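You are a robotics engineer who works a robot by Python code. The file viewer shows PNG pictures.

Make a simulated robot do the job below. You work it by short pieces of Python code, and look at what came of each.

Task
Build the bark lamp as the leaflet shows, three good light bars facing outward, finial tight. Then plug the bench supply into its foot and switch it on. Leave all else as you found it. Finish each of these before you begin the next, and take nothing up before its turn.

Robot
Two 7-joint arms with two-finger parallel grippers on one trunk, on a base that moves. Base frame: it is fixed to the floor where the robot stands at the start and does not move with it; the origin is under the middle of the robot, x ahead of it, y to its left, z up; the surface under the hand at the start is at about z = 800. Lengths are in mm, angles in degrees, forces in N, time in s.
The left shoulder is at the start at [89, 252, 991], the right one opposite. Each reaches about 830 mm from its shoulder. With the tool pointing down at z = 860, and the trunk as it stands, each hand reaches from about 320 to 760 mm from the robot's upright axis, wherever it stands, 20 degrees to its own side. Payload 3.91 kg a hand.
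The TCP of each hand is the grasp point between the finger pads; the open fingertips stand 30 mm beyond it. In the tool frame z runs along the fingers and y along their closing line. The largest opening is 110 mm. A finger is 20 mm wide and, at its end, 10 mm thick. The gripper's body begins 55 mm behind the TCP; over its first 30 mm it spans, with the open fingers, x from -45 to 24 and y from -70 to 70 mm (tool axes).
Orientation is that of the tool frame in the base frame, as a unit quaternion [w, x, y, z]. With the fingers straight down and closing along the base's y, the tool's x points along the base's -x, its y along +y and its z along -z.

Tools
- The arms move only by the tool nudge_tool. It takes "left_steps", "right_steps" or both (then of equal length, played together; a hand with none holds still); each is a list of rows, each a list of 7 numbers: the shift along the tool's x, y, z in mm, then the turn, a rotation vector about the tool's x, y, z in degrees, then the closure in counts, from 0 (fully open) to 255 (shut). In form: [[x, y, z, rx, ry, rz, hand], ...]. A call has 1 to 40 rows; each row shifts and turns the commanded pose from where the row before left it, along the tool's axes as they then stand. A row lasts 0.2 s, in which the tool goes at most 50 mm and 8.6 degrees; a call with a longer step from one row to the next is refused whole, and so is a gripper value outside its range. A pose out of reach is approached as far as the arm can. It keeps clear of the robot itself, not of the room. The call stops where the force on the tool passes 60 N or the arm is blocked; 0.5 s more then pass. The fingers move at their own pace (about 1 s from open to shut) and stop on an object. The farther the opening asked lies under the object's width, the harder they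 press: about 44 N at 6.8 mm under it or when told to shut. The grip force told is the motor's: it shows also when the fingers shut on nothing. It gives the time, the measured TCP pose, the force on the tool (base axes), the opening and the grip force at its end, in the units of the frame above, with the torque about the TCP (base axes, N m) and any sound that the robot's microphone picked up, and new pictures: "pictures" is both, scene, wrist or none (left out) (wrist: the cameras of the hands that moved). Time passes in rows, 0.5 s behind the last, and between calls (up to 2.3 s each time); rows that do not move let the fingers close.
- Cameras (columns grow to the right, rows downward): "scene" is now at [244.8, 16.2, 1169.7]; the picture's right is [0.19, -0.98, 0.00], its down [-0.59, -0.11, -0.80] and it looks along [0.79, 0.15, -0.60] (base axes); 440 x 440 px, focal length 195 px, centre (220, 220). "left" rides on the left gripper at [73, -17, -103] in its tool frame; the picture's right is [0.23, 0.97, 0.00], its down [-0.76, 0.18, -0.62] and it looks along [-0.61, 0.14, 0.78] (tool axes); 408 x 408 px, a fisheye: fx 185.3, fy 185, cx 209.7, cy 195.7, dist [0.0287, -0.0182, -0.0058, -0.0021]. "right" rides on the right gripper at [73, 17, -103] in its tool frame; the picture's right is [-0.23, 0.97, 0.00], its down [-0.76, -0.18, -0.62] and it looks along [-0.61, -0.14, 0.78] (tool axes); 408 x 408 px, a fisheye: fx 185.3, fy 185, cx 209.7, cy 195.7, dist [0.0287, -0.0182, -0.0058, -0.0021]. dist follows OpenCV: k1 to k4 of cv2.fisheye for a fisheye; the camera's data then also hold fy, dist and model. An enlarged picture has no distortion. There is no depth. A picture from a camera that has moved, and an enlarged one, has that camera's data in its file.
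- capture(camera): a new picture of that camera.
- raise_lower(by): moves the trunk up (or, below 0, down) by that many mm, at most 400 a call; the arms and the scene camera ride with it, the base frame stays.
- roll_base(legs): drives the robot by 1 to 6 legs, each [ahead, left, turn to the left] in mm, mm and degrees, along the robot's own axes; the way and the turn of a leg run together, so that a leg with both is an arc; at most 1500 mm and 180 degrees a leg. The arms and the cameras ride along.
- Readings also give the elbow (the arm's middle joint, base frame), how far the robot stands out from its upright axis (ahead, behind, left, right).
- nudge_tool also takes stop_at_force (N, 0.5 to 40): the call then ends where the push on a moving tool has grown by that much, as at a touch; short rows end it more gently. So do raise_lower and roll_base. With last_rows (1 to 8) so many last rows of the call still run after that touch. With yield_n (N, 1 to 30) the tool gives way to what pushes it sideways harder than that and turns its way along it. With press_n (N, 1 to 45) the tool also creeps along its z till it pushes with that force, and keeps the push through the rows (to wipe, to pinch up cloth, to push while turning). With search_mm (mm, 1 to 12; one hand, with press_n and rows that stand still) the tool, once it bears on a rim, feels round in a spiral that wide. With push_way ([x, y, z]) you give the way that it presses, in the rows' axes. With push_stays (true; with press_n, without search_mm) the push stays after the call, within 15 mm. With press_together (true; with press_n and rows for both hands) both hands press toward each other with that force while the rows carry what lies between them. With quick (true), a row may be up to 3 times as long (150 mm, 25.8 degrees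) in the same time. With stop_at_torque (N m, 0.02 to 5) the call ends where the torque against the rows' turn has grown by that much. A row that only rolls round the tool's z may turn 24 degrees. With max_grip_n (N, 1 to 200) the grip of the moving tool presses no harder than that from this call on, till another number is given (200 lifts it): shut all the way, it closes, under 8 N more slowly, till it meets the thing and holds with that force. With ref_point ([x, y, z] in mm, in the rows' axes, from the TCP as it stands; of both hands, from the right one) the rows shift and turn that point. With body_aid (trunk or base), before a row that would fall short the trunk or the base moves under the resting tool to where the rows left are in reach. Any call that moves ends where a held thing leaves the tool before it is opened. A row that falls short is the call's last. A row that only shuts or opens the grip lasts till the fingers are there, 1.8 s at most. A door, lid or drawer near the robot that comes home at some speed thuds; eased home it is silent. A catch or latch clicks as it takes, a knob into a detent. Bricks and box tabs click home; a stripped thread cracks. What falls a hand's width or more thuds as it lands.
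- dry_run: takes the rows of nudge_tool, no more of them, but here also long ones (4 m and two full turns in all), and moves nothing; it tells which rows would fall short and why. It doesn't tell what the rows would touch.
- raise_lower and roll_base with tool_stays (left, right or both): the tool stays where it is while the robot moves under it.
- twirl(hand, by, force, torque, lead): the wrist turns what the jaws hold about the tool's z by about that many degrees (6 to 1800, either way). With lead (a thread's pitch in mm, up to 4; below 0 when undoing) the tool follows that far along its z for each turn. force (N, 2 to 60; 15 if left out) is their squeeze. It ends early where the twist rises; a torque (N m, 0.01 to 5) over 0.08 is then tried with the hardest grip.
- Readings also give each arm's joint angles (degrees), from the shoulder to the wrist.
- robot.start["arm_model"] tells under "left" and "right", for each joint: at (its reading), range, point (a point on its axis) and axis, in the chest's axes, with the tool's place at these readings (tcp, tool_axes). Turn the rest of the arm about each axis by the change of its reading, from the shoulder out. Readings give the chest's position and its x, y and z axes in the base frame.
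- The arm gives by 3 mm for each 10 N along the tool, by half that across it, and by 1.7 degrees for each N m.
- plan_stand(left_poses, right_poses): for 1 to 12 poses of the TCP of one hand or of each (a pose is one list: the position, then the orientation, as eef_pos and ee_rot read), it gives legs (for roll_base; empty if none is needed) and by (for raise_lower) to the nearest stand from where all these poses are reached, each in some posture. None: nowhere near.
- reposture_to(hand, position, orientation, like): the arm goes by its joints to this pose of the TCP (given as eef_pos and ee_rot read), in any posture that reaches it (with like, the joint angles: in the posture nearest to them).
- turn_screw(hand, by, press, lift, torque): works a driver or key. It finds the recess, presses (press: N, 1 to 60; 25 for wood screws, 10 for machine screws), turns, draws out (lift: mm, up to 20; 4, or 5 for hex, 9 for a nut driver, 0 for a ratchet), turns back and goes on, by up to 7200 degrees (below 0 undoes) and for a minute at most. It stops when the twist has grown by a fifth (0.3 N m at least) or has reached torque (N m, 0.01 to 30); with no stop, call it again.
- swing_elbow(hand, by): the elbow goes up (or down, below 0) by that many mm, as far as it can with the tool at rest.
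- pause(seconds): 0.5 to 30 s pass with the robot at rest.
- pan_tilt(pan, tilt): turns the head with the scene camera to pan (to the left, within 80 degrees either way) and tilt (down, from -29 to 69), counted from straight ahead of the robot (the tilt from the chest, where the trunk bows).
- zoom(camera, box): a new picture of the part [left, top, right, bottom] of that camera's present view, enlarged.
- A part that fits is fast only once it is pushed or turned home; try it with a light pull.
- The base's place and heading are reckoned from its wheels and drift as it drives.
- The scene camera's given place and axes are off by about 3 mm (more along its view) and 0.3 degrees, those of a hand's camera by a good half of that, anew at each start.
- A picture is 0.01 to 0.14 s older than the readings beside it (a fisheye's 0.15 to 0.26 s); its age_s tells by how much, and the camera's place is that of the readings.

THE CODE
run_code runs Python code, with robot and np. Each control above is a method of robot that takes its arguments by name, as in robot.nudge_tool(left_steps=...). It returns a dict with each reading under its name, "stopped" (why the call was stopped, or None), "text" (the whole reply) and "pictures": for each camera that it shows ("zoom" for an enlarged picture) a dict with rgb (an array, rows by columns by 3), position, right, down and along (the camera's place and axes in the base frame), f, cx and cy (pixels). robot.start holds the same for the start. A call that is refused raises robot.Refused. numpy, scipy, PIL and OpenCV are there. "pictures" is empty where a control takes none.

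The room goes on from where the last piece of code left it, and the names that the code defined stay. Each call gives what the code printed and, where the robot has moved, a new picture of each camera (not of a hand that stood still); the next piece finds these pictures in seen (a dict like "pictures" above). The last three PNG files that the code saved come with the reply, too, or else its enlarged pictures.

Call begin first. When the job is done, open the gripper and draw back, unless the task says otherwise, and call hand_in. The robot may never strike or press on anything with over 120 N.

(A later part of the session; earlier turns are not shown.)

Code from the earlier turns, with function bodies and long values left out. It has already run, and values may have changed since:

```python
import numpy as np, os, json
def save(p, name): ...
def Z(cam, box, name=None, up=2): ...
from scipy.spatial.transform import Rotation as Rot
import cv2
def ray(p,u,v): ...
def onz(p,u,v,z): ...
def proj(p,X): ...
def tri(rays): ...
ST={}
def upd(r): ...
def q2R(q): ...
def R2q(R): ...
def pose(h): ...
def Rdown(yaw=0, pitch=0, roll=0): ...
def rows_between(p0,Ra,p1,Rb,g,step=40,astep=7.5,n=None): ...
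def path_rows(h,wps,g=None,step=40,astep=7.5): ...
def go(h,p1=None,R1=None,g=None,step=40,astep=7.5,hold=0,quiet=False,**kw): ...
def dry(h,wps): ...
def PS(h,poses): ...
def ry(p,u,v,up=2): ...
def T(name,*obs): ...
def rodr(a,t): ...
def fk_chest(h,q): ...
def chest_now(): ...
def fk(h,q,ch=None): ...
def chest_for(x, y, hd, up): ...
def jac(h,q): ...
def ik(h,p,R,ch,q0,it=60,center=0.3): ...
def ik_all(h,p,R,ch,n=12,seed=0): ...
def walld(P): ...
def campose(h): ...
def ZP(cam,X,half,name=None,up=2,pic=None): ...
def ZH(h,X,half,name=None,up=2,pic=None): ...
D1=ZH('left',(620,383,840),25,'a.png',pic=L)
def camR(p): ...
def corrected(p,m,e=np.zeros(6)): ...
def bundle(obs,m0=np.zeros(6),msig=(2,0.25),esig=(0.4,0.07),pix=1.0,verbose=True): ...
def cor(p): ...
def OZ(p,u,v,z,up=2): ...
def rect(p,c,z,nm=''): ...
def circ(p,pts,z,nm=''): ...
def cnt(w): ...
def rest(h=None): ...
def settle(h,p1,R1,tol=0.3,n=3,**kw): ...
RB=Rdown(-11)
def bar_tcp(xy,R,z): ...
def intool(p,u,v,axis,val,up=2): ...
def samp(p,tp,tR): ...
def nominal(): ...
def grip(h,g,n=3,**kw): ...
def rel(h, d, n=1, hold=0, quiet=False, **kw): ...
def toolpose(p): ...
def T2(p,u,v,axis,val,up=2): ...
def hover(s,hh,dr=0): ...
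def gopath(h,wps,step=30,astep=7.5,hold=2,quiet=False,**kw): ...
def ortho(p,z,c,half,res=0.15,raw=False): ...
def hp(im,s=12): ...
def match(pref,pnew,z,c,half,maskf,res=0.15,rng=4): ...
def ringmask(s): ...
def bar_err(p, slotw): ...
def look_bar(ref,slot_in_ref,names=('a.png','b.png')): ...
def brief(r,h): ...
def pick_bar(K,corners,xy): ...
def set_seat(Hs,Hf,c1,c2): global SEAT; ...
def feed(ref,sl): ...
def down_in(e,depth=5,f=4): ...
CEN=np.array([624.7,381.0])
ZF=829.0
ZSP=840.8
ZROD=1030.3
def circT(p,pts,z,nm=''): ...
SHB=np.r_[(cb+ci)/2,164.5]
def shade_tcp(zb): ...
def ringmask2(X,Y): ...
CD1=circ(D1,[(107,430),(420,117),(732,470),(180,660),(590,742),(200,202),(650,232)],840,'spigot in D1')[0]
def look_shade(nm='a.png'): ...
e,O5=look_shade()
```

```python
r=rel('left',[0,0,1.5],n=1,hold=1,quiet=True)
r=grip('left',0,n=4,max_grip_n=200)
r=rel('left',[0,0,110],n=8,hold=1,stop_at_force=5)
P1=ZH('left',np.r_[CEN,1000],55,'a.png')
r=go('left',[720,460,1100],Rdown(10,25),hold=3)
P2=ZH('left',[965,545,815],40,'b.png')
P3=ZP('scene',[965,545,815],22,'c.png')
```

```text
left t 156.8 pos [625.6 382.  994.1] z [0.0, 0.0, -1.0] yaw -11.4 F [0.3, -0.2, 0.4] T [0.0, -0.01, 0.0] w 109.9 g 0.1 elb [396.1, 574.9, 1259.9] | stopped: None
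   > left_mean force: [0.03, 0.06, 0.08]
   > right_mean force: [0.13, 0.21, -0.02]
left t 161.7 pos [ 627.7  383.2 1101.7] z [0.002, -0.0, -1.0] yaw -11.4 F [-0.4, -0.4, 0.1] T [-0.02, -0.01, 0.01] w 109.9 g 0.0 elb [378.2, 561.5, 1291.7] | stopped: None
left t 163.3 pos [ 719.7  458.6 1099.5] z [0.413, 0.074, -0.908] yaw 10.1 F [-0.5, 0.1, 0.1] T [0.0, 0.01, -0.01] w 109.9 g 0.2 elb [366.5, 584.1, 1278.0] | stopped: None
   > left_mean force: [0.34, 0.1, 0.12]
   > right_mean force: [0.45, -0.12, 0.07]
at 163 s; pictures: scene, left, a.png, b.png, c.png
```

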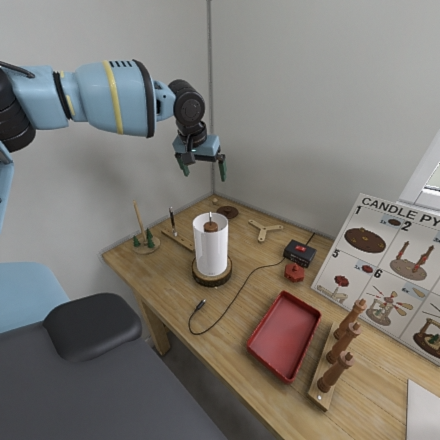

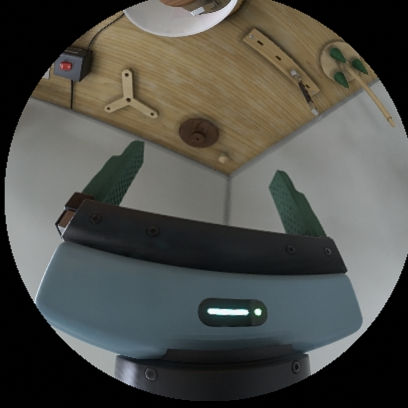

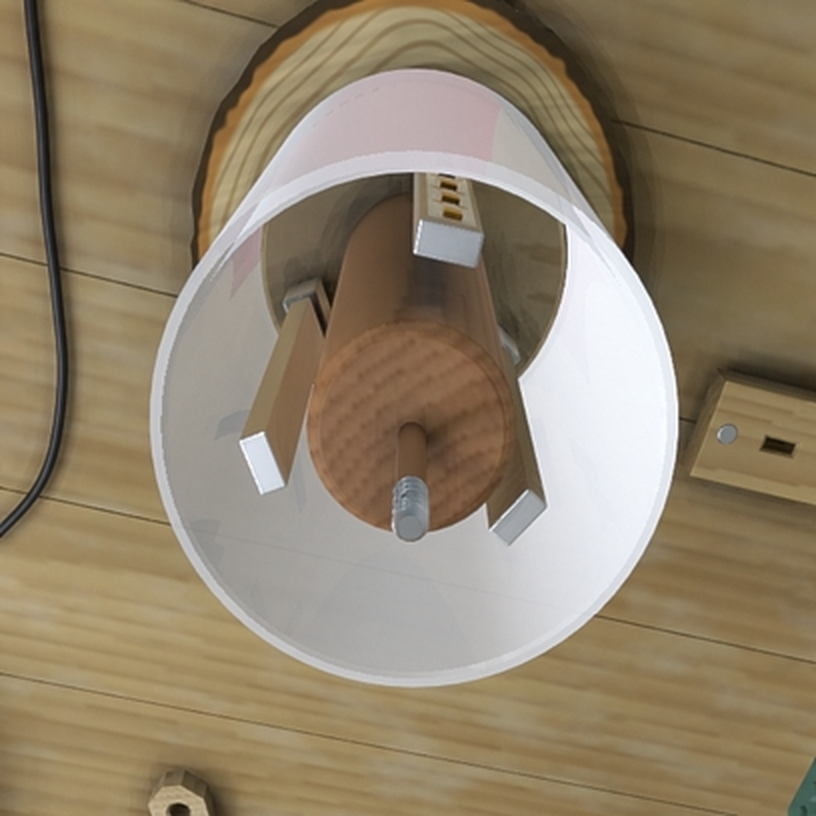

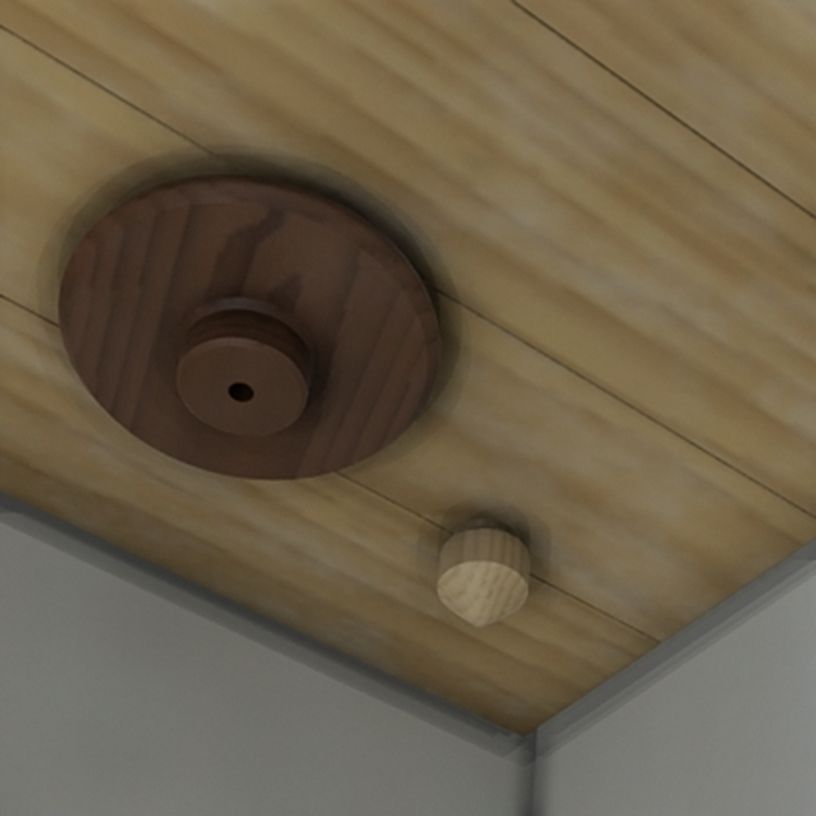

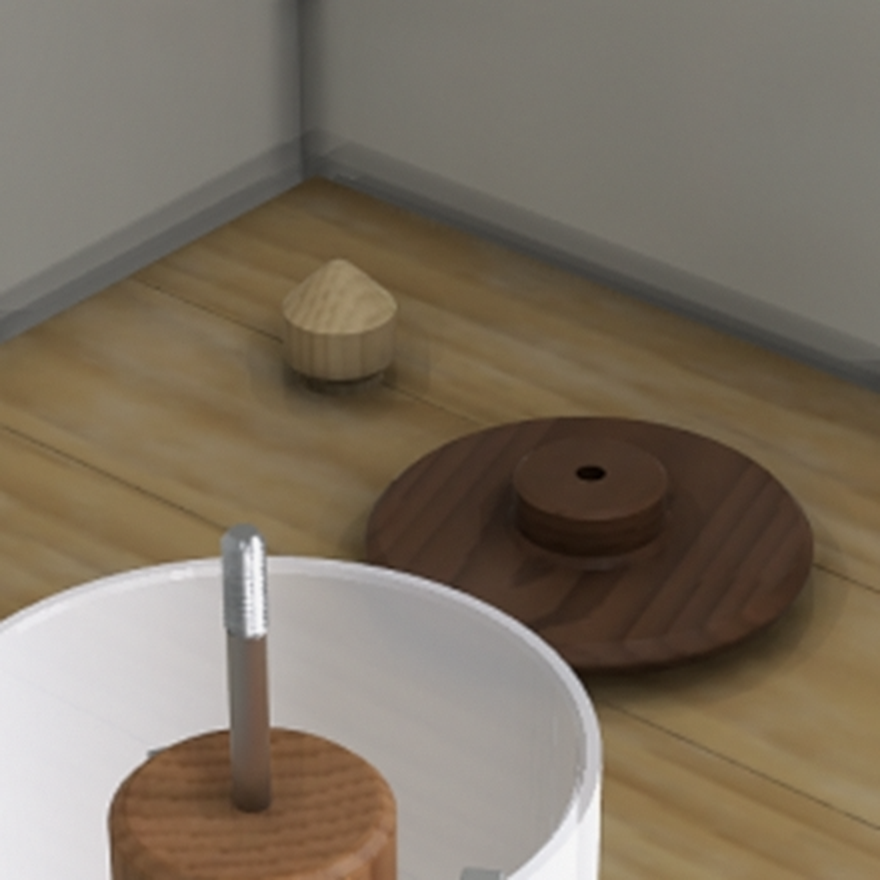

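```python
LID=OZ(P2,240,391,828); FIN=OZ(P2,481,626,835); print(LID,FIN,'corner',OZ(P2,527,735,800.5))
circ(P2,[(59,315),(440,345),(275,479),(120,431),(395,433),(110,209)],812,'lid rim')
circ(P2,[(177,378),(309,393),(235,337),(252,436)],828,'knob')
circ(P2,[(437,585),(529,590),(482,561),(455,567),(512,571)],822,'finial')
circ(P1,[(150,420),(678,410),(415,686),(410,151),(230,228),(600,226),(225,608),(605,608)],998,'shade top'); print(OZ(P1,410,526,ZROD))
for stand in [(220,290,-30,130),(230,250,-30,130),(250,230,-20,130),(200,300,-45,130),(230,250,-30,60)]:
    ch=chest_for(*stand); print('STAND',stand, 'shoulder',(ch[0]+ch[1]@[20,252,0]).round(0))
    for nm,p,yw in [('lid',(LID[0],LID[1],845),-11),('fin',(FIN[0],FIN[1],838),-11),('finhi',(FIN[0]-40,FIN[1]-20,1000),-11),('top',(625,381,1040),-11),('tophi',(625,381,1100),-11)]:
        s=ik('left',p,Rdown(yw),ch,[-20,120,45,80,110,-80,10],it=80); print('  ',nm,s[0].round(0),'err %.1f mg %.0f'%s[1:3],s[3].round(0),'wall %.0f'%walld(s[3]))
```

```text
[956.54 491.2  828.  ] [1008.41  589.27  835.  ] corner [1100.72  650.99  800.5 ]
lid rim [955.78 490.33] r 52.54 res [-1.3  1.   0.1  1.3 -1.4  0.3]
knob [955.18 491.61] r 17.91 res [ 0.  0. -0. -0.]
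finial [1008.21  588.74] r 14.51 res [-0.   0.2  0.4 -0.1 -0.5]
shade top [625.71 381.05] r 46.87 res [ 0.  -0.2 -0.4 -0.  -0.1  0.2  0.3  0.3]
[ 625.39  380.39 1030.3 ]
STAND (220, 290, -30, 130) shoulder [ 406.  474. 1115.]
   lid [-39. 123.  37.  71. 115. -63.  21.] err 0.0 mg 24 [ 705.  614. 1165.] wall 122
   fin [-52. 125.  39.  41. 128. -68.  -5.] err 0.0 mg 14 [ 716.  597. 1127.] wall 137
   finhi [-19. 118.  34.  64. 114. -84.  10.] err 0.0 mg 29 [ 672.  652. 1210.] wall 92
   top [  9. 116.  41. 142. 119. -82.  82.] err 0.0 mg 2 [ 617.  688. 1259.] wall 67
   tophi [ 16. 118.  44. 136. 129. -88.  79.] err 0.0 mg 8 [ 600.  688. 1282.] wall 70
STAND (230, 250, -30, 130) shoulder [ 416.  434. 1115.]
   lid [-35. 118.  32.  73. 114. -62.  18.] err 0.0 mg 29 [ 700.  601. 1167.] wall 136
   fin [-50. 121.  36.  42. 129. -67.  -9.] err 0.0 mg 16 [ 717.  578. 1128.] wall 155
   finhi [-13. 114.  28.  64. 113. -84.   6.] err 0.0 mg 31 [ 667.  633. 1209.] wall 111
   top [ 31. 111.  21. 144. 120. -84.  77.] err 14.7 mg 0 [ 590.  687. 1245.] wall 73
   tophi [ 35. 116.  26. 140. 131. -90.  73.] err 0.0 mg 4 [ 571.  684. 1272.] wall 80
STAND (250, 230, -20, 130) shoulder [ 401.  443. 1115.]
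   lid [-44. 129.  43.  68. 115. -64.  16.] err 0.0 mg 18 [ 694.  596. 1159.] wall 142
   fin [-58. 135.  46.  33. 128. -71. -11.] err 0.0 mg 8 [ 712.  566. 1110.] wall 168
   finhi [-29. 125.  44.  59. 115. -84.   4.] err 0.0 mg 22 [ 665.  625. 1208.] wall 119
   top [  6. 117.  45. 143. 120. -81.  75.] err 0.0 mg 1 [ 579.  685. 1262.] wall 78
   tophi [ 13. 119.  48. 137. 130. -88.  71.] err 0.0 mg 7 [ 561.  683. 1284.] wall 83
STAND (200, 300, -45, 130) shoulder [ 427.  430. 1115.]
   lid [ -9.  97.  15.  77. 102. -69.  22.] err 0.0 mg 46 [ 697.  624. 1137.] wall 114
   fin [-33. 103.  23.  48. 123. -67.  -5.] err 0.0 mg 33 [ 718.  592. 1133.] wall 141
   finhi [  -1.   88.   46.   68.   82. -105.   10.] err 0.0 mg 10 [ 680.  648. 1115.] wall 94
   top [ -16.   85.   78.  144.  118. -110.   93.] err 23.2 mg 0 [ 666.  663. 1110.] wall 82
   tophi [  59.   95.   13.  141.  129. -111.   92.] err 0.0 mg 3 [ 665.  659. 1162.] wall 86
STAND (230, 250, -30, 60) shoulder [ 425.  428. 1048.]
   lid [-20. 113.  34.  78. 109. -73.  20.] err 0.0 mg 34 [ 689.  621. 1117.] wall 118
   fin [-33. 116.  37.  50. 118. -75.  -4.] err 0.0 mg 31 [ 707.  601. 1095.] wall 135
   finhi [  1. 117.  23.  62. 116. -91.   4.] err 0.0 mg 24 [ 665.  625. 1173.] wall 120
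   top [ 43. 116.  25. 140. 133. -91.  73.] err 0.0 mg 4 [ 572.  684. 1206.] wall 80
   tophi [ 44. 120.  31. 132. 141. -97.  70.] err 0.0 mg 12 [ 557.  676. 1230.] wall 91
at 163 s; pictures: none, as the robot has not moved
```

```python
def robot_frame(p):
    x,y,h=ST['robot x, y, heading']; return np.array([x,y,0])+Rot.from_euler('z',h,degrees=True).apply(p)
def to_robot(p):
    x,y,h=ST['robot x, y, heading']; return Rot.from_euler('z',-h,degrees=True).apply(np.array(p)-[x,y,0])
pr=robot_frame([260,-330,1170])
dry('right',[(pr,Rdown(90,15))])
for s in ik_all('right',pr,Rdown(90,15),chest_now(),12): print(s[0].round(0),'mg %.0f'%s[2],s[3].round(0))
dry('right',[(robot_frame([330,-200,1190]),Rdown(120,20))])
```

```text
right hand would fall short: row 3 (row 3: joint 6, 7 at its end (1 is at the shoulder); short by 73.0 mm and 27.0 degrees; another posture of the arm reaches the last pose; with body_aid the robot looks for a place from which the rows are in reach)
[ 55. 119.   9. 128. -32.  94. 118.] mg 16 [ -23. -403. 1277.]
[  44.  106.   28.  128.  144. -102.  -50.] mg 13 [  16. -439. 1223.]
[ 137.   80.  -57.  128.  141. -114.  -34.] mg 1 [  87. -460. 1157.]
right hand would fall short: row 3, 4 (row 3: joint 6, 7 at its end (1 is at the shoulder); short by 14.0 mm and 15.0 degrees; another posture of the arm reaches the last pose; with body_aid the robot looks for a place from which the rows are in reach)
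at 163 s; pictures: scene
```

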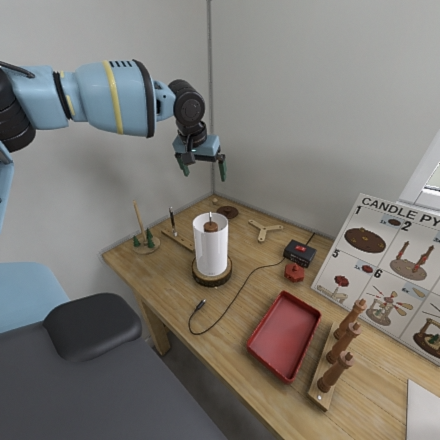

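```python
pR0,RR0=pose('right')
wps=[(pR0,Rdown(-100,0)),(pR0,Rdown(-191,0)),(pR0,Rdown(-191,20))]
dry('right',wps)
r=gopath('right',wps[:1],hold=0,quiet=True); r=gopath('right',wps[1:],hold=2,pictures='wrist'); print(ST['right_joint angles'])
Q1=Z('right',[110,40,310,215],'a.png')
wps=[(robot_frame([430,-260,1196]),Rdown(-221,20))]
dry('right',wps)
r=gopath('right',wps,hold=2,pictures='wrist'); print(ST['right_joint angles'])
Q2=Z('right',[110,40,310,215],'b.png')
```

```text
every row is in reach
right t 169.9 pos [ 448.3  -52.2 1196.8] z [-0.333, 0.061, -0.941] yaw 169.3 F [-0.4, -0.2, -0.3] T [0.03, 0.0, -0.01] w 110.0 g 0.0 elb [308.8, -282.4, 1301.7] | stopped: None
   > left_mean force: [-0.33, -0.03, -0.12]
   > right_mean force: [-0.37, -0.7, 0.34]
[154.5, 24.2, -95.8, 86.1, -39.0, 109.5, 68.2]
every row is in reach
right t 171.7 pos [ 433.8 -199.  1195.1] z [-0.261, 0.228, -0.938] yaw 139.0 F [0.6, -0.8, -0.5] T [-0.01, -0.02, -0.02] w 110.0 g 0.0 elb [226.6, -384.4, 1273.2] | stopped: None
   > left_mean force: [0.38, -0.02, 0.14]
   > right_mean force: [0.01, -0.47, 0.19]
[158.4, 46.8, -102.4, 90.6, -41.5, 110.9, 81.8]
at 172 s; pictures: scene, right, a.png, b.png
```

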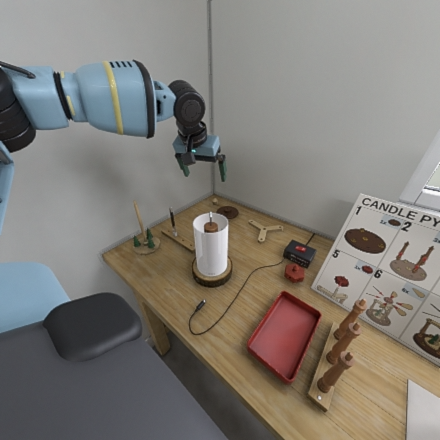

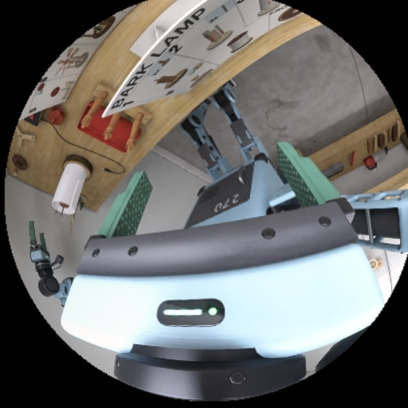

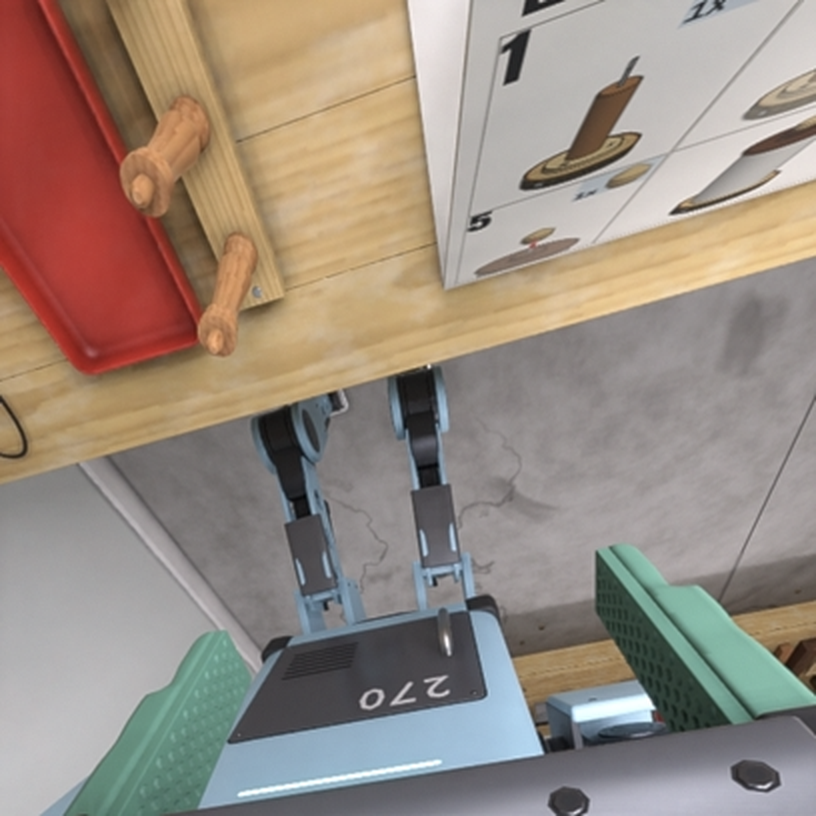

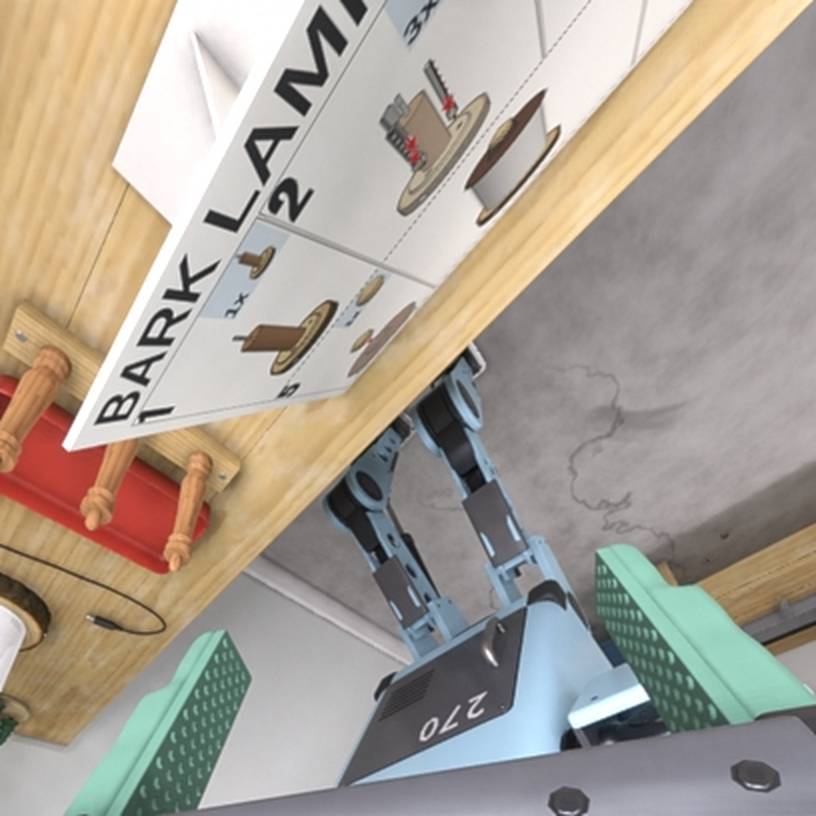

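```python
for n,a,b in [('low right',(483,605),(547,592)),('low left',(275,650),(383,686)),('handle',(444,635),(488,645)),('panel top',(476,693),(504,708)),('panel low',(464,612),(521,606)),('knee L',(275,425),(335,500)),('thigh',(432,487),(482,487))]:
    X,e=tri([ry(Q1,*a),ry(Q2,*b)]); print(n,to_robot(X),e)
X,e=tri([ry(Q2,70,447),ray(robot.start['pictures']['scene'],351,172)]); print('leaflet top',X,e)
X,e=tri([ry(Q2,175,565),ry(Q1,217,342)]); print('candle post',X,e)
S=robot.capture(camera='scene')['pictures']['scene']
X,e=tri([ray(S,361,193),ray(robot.start['pictures']['scene'],247,122)]); print('candle leaflet top',X,e)
```

```text
low right [ -13.11 -156.88  802.18] [0.56, 0.56]
low left [ -1.18 151.42 811.5 ] [2.92, 2.92]
handle [  81.22 -101.38  914.3 ] [1.71, 1.71]
panel top [ 122.22 -125.1  1026.65] [0.74, 0.74]
panel low [  18.92 -128.92  832.09] [2.05, 2.05]
knee L [146.38 103.05 497.07] [0.36, 0.36]
thigh [  14.67 -115.28  553.18] [0.08, 0.08]
leaflet top [ 528.44 -113.25 1062.79] [0.01, 0.01]
candle post [466.06  31.19 962.57] [1.27, 1.27]
candle leaflet top [ 846.91   52.48 1066.03] [1.63, 1.63]
at 172 s; pictures: none, as the robot has not moved
```

```python
STAND0=list(ST['robot x, y, heading'])
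def leg_to(x,y):
    d=to_robot([x,y,0]); return [float(d[0]),float(d[1]),0]
r=go('left',robot_frame([420,490,1130]),Rdown(8),g=cnt(60),hold=1); print(ST['left_joint angles'])
r=upd(robot.roll_base(legs=[[0,0,-30-ST['robot x, y, heading'][2]]])); brief(r,'left'); print(ST['robot x, y, heading'])
r=upd(robot.roll_base(legs=[leg_to(190,215)])); brief(r,'left'); print(ST['robot x, y, heading'])
r=upd(robot.pan_tilt(pan=45,tilt=45))
```

```text
left t 173.3 pos [ 563.1  532.2 1130.6] z [0.0, 0.0, -1.0] yaw 7.8 F [0.5, -0.3, -0.1] T [-0.03, -0.01, 0.0] w 59.9 g 0.1 elb [290.2, 655.1, 1241.8] | stopped: None
[14.2, 111.3, 31.9, 97.0, 113.0, -102.8, 36.9]
left t 174.6 pos [ 667.   346.6 1130.6] z [-0.002, 0.004, -1.0] yaw -11.3 F [-0.8, 0.0, -0.1] T [0.01, -0.01, -0.04] w 59.9 g 0.0 elb [445.8, 550.5, 1240.9] | stopped: None
[55.7, 131.5, -30.1]
left t 176.8 pos [ 799.5  428.9 1130.2] z [0.0, 0.0, -1.0] yaw -11.4 F [0.1, -0.7, -0.3] T [-0.02, 0.01, -0.01] w 59.9 g 0.1 elb [580.9, 631.8, 1241.3] | stopped: None
[191.6, 216.2, -30.0]
at 178 s; pictures: scene, right, left
```

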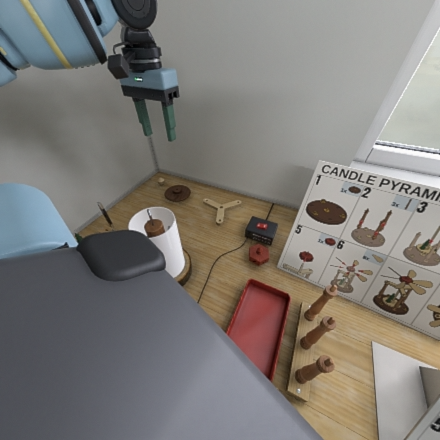

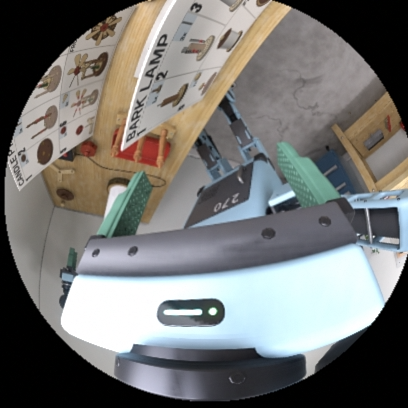

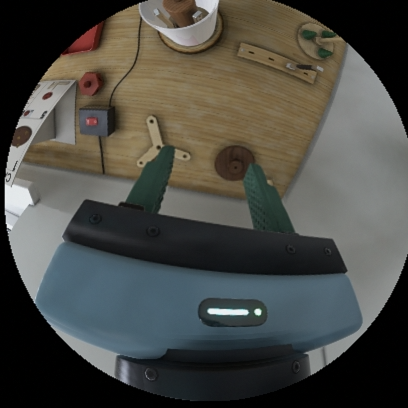

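```python
R1=ZH('left',[956,491,825],25,'a.png')
dry('left',[([900,470,1020],RB),([950,490,930],RB),([955,491,840],RB)])
r=go('left',[900,470,1020],RB,hold=1); print(ST['left_joint angles'])
r=go('left',[948,490,930],RB,step=25,hold=3); print(ST['left_joint angles'])
R2=ZH('left',[956,491,825],50,'b.png')
ZP('scene',[956,491,850],40,'c.png');
```

```text
every row is in reach
left t 179.3 pos [ 896.8  470.9 1017.7] z [0.002, 0.002, -1.0] yaw -10.8 F [0.2, -0.6, 0.1] T [-0.02, 0.03, 0.0] w 59.9 g 0.1 elb [617.0, 601.3, 1221.9] | stopped: None
[-6.9, 113.7, 29.0, 78.6, 110.3, -85.5, 19.9]
left t 181.0 pos [949.7 491.3 933.4] z [0.0, 0.002, -1.0] yaw -11.3 F [-1.0, 0.4, 0.1] T [0.0, -0.01, -0.01] w 59.9 g 0.0 elb [656.0, 562.4, 1193.8] | stopped: None
   > left_mean force: [0.21, 0.34, -0.07]
   > right_mean force: [0.0, -0.2, -0.2]
[-27.7, 118.9, 32.0, 61.8, 117.6, -74.6, 7.7]
at 181 s; pictures: scene, left, a.png, b.png, c.png
```

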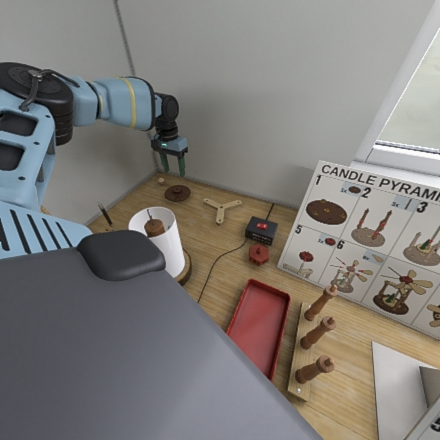

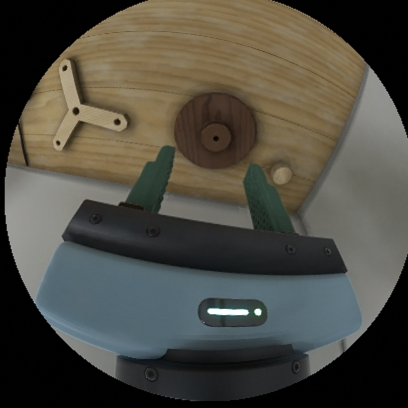

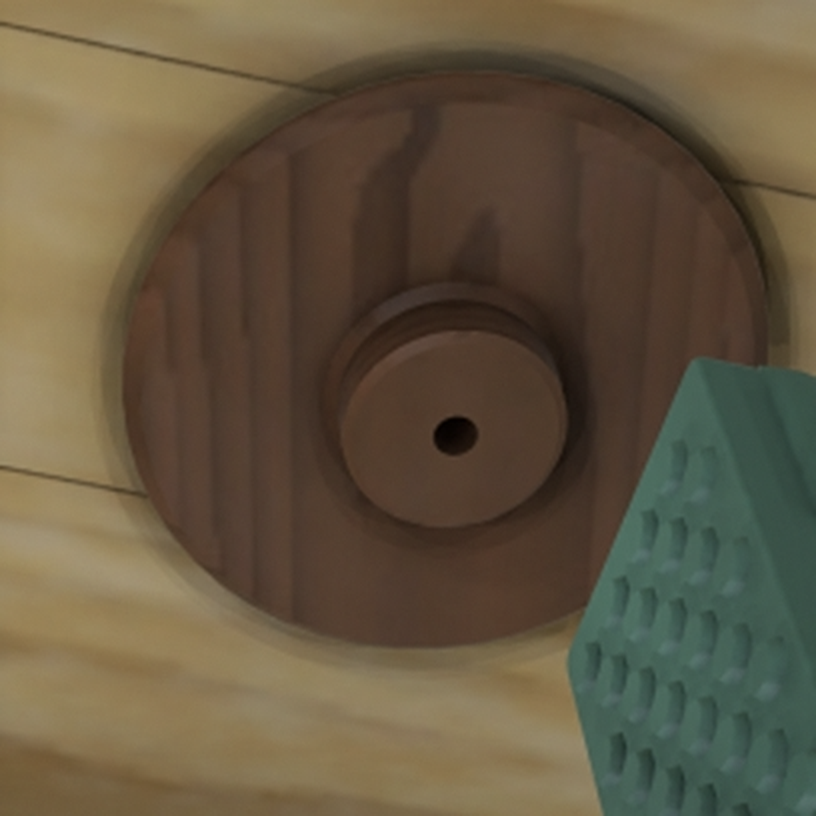

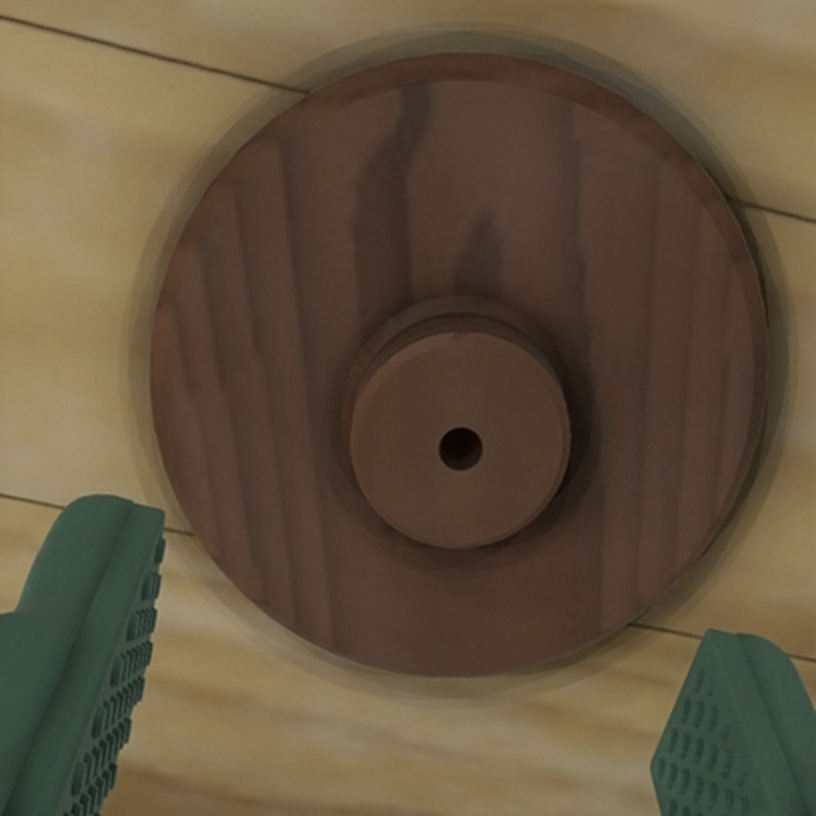

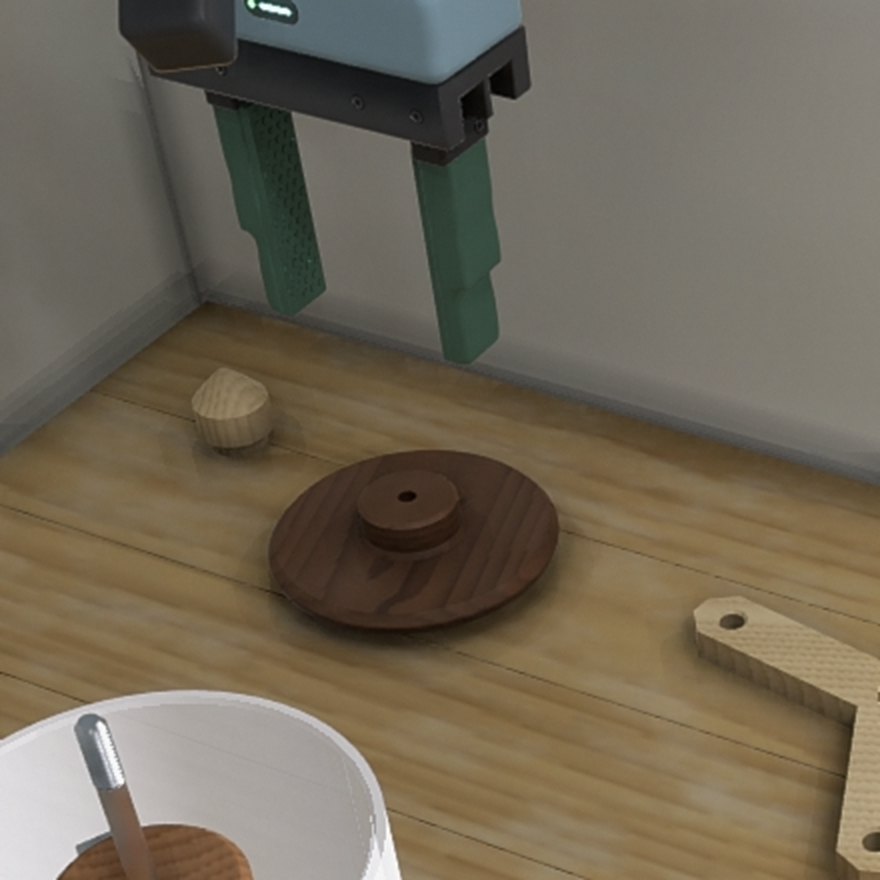

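```python
r=go('left',[945,490,930],Rdown(70),hold=3); print(ST['left_joint angles'])
R3=ZH('left',[956,491,825],50,'a.png')
R4=ZH('left',[1005,589,820],20,'b.png')
```

```text
left t 183.9 pos [945.4 489.3 929.3] z [-0.004, -0.001, -1.0] yaw 70.2 F [-0.3, -0.1, -0.1] T [0.0, 0.02, 0.0] w 59.9 g 0.1 elb [661.1, 554.3, 1204.1] | stopped: None
   > left_mean force: [-0.19, 0.25, 0.05]
   > right_mean force: [0.19, 0.28, -0.03]
[-24.4, 121.6, 23.2, 63.1, 123.7, -70.9, 87.9]
at 184 s; pictures: scene, left, a.png, b.png
```

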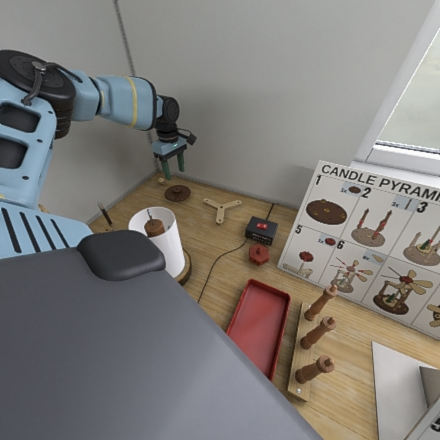

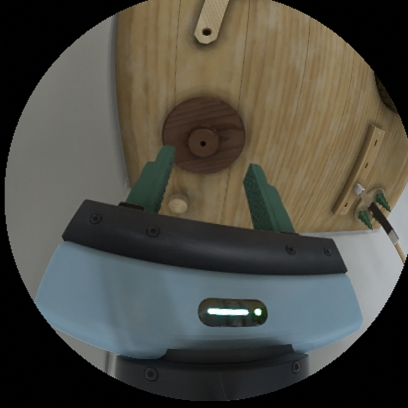

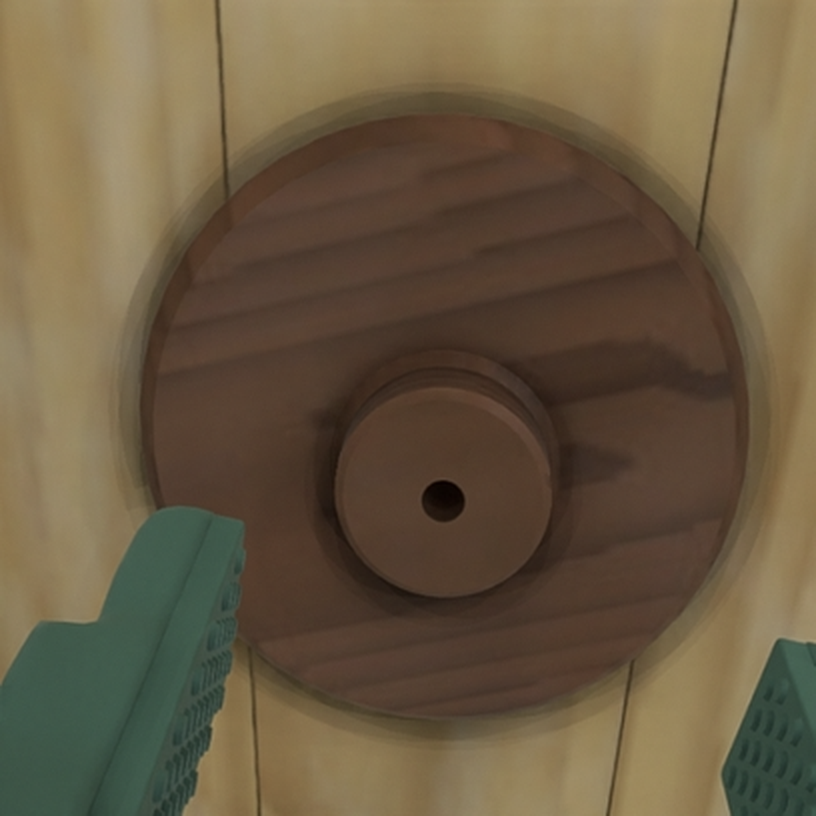

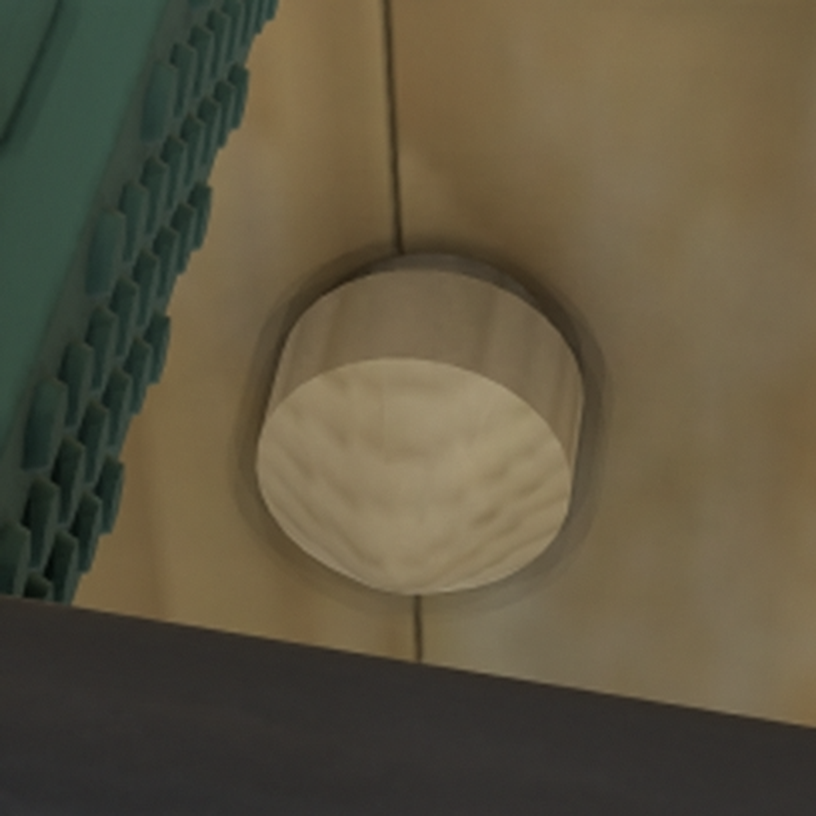

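```python
def TC(name,*obs):
    X,e=tri([ry(cor(o[0]),o[1],o[2]) for o in obs]); print(name,X,e); return X
HOLE=TC('hole',(R1,455,436),(R2,460,449),(R3,443,501))
TC('mark',(R1,490,208),(R2,486,209),(R3,636,465))
circ(R2,[(439,449),(483,449),(460,427),(460,470)],HOLE[2],'hole')
circ(R2,[(351,440),(570,440),(460,549),(385,520),(537,520)],HOLE[2]-1,'knob')
circ(R3,[(335,495),(551,495),(443,597),(370,568),(518,568)],HOLE[2]-1,'knob')
for z in (808,811,814): 
    circ(R2,[(150,370),(767,350),(460,677),(240,588),(675,590)],z,'rim2');circ(R3,[(140,410),(749,420),(450,717),(300,682),(660,632)],z,'rim3')
```

```text
hole [954.7  497.67 829.04] [0.58, 0.17, 0.44]
mark [922.12 500.61 815.15] [0.59, 0.44, 0.6]
hole [954.8  497.91] r 3.53 res [ 0.  0. -0. -0.]
knob [954.96 497.96] r 17.65 res [ 0.1 -0.1 -0.1 -0.1  0.2]
knob [954.85 497.99] r 17.65 res [-0.   0.   0.1  0.  -0.1]
rim2 [956.21 498.27] r 53.12 res [ 0.3 -0.4 -0.3 -0.2  0.6]
rim3 [955.24 499.15] r 53.20 res [-0.2  0.2 -0.3  0.5 -0.1]
rim2 [955.17 498.13] r 52.41 res [ 0.3 -0.4 -0.3 -0.2  0.6]
rim3 [955.01 498.04] r 52.48 res [-0.2  0.2 -0.3  0.5 -0.1]
rim2 [954.13 498.  ] r 51.71 res [ 0.3 -0.4 -0.3 -0.2  0.6]
rim3 [954.78 496.94] r 51.76 res [-0.2  0.2 -0.3  0.5 -0.1]
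at 184 s; pictures: none, as the robot has not moved
```

```python
LIDC=np.array([954.9,498.0])
dry('left',[(np.r_[LIDC,900],RB),(np.r_[LIDC,845],RB)])
r=go('left',np.r_[LIDC,900],RB,g=cnt(56),hold=0,quiet=True)
r=go('left',np.r_[LIDC,870],RB,step=8,hold=2)
R5=ZH('left',np.r_[LIDC,825],55,'a.png'); print(toolpose(R5)[0])
def find_dark(p,X,rad=40):
    u,v=proj(cor(p),X); g=cv2.GaussianBlur(cv2.cvtColor(p['rgb'],cv2.COLOR_RGB2GRAY).astype('f4'),(0,0),1)
    yy,xx=np.mgrid[:g.shape[0],:g.shape[1]]; m=np.hypot(xx-u,yy-v)<rad
    med=np.median(g[m]); k=m&(g<0.72*med)
    n,lab,st,ce=cv2.connectedComponentsWithStats(k.astype('u1')); i=1+st[1:,4].argmax()
    return ce[i]*2+0.5
uv=find_dark(R5,HOLE,28); print(uv,OZ(R5,*uv,829))
```

```text
every row is in reach
left t 188.0 pos [953.2 498.9 871.6] z [0.006, -0.003, -1.0] yaw -10.8 F [-1.0, 0.1, -0.1] T [0.01, -0.02, -0.04] w 56.2 g 0.0 elb [666.3, 557.0, 1164.0] | stopped: None
   > left_mean force: [-0.27, -0.04, -0.28]
   > right_mean force: [-0.21, -0.02, -0.03]
[953.89 499.11 871.36]
[419.17 444.74] [954.57 498.19 829.  ]
at 188 s; pictures: scene, left, a.png
```

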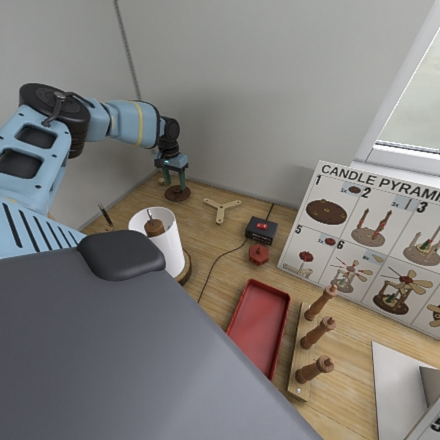

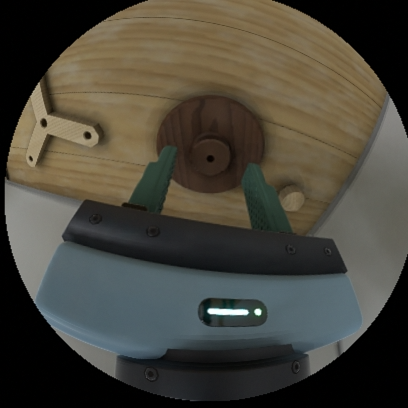

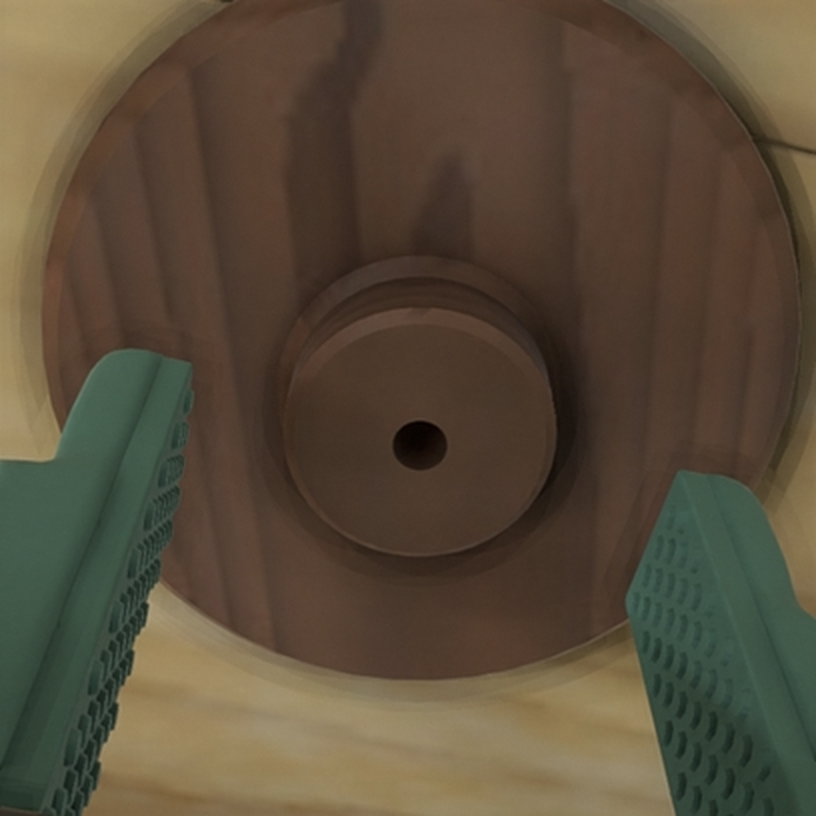

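```python
tp,_=toolpose(R5); p,R=pose('left')
tgt=p+np.array([954.6,498.2,848.0])-tp
r=go('left',tgt,RB,step=5,stop_at_force=4,hold=2)
assert r['stopped'] is None
r=grip('left',255,n=5,max_grip_n=35)
R6=ZH('left',np.r_[LIDC,825],62,'a.png'); print(toolpose(R6)[0])
r=rel('left',[0,0,40],n=5,hold=3)
R7=ZH('left',np.r_[LIDC,865],62,'b.png')
ZP('scene',[956,491,850],35,'c.png');
```

```text
left t 189.6 pos [953.8 499.  846.3] z [0.004, -0.002, -1.0] yaw -10.8 F [-0.3, 0.7, -0.5] T [-0.01, 0.01, -0.01] w 56.2 g 0.1 elb [671.9, 550.7, 1150.3] | stopped: None
   > left_mean force: [0.02, 0.43, 0.23]
   > right_mean force: [-0.24, 0.35, 0.31]
left t 191.6 pos [953.9 498.5 847.9] z [-0.004, -0.002, -1.0] yaw -10.8 F [0.0, 0.5, 1.0] T [-0.06, 0.0, -0.01] w 34.2 g 31.7 elb [672.2, 547.3, 1153.0] | stopped: None
   > left_mean force: [0.06, -0.04, 0.12]
   > right_mean force: [-0.13, 0.04, -0.08]
[955.51 498.01 847.18]
left t 193.3 pos [954.3 496.8 886.5] z [-0.004, 0.0, -1.0] yaw -10.8 F [-0.3, 0.6, -1.1] T [-0.03, 0.0, 0.0] w 34.2 g 31.6 elb [662.9, 555.5, 1168.6] | stopped: None
   > left_mean force: [0.04, 0.16, -0.92]
   > right_mean force: [0.37, 0.29, 0.29]
at 193 s; pictures: scene, left, a.png, b.png, c.png
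```

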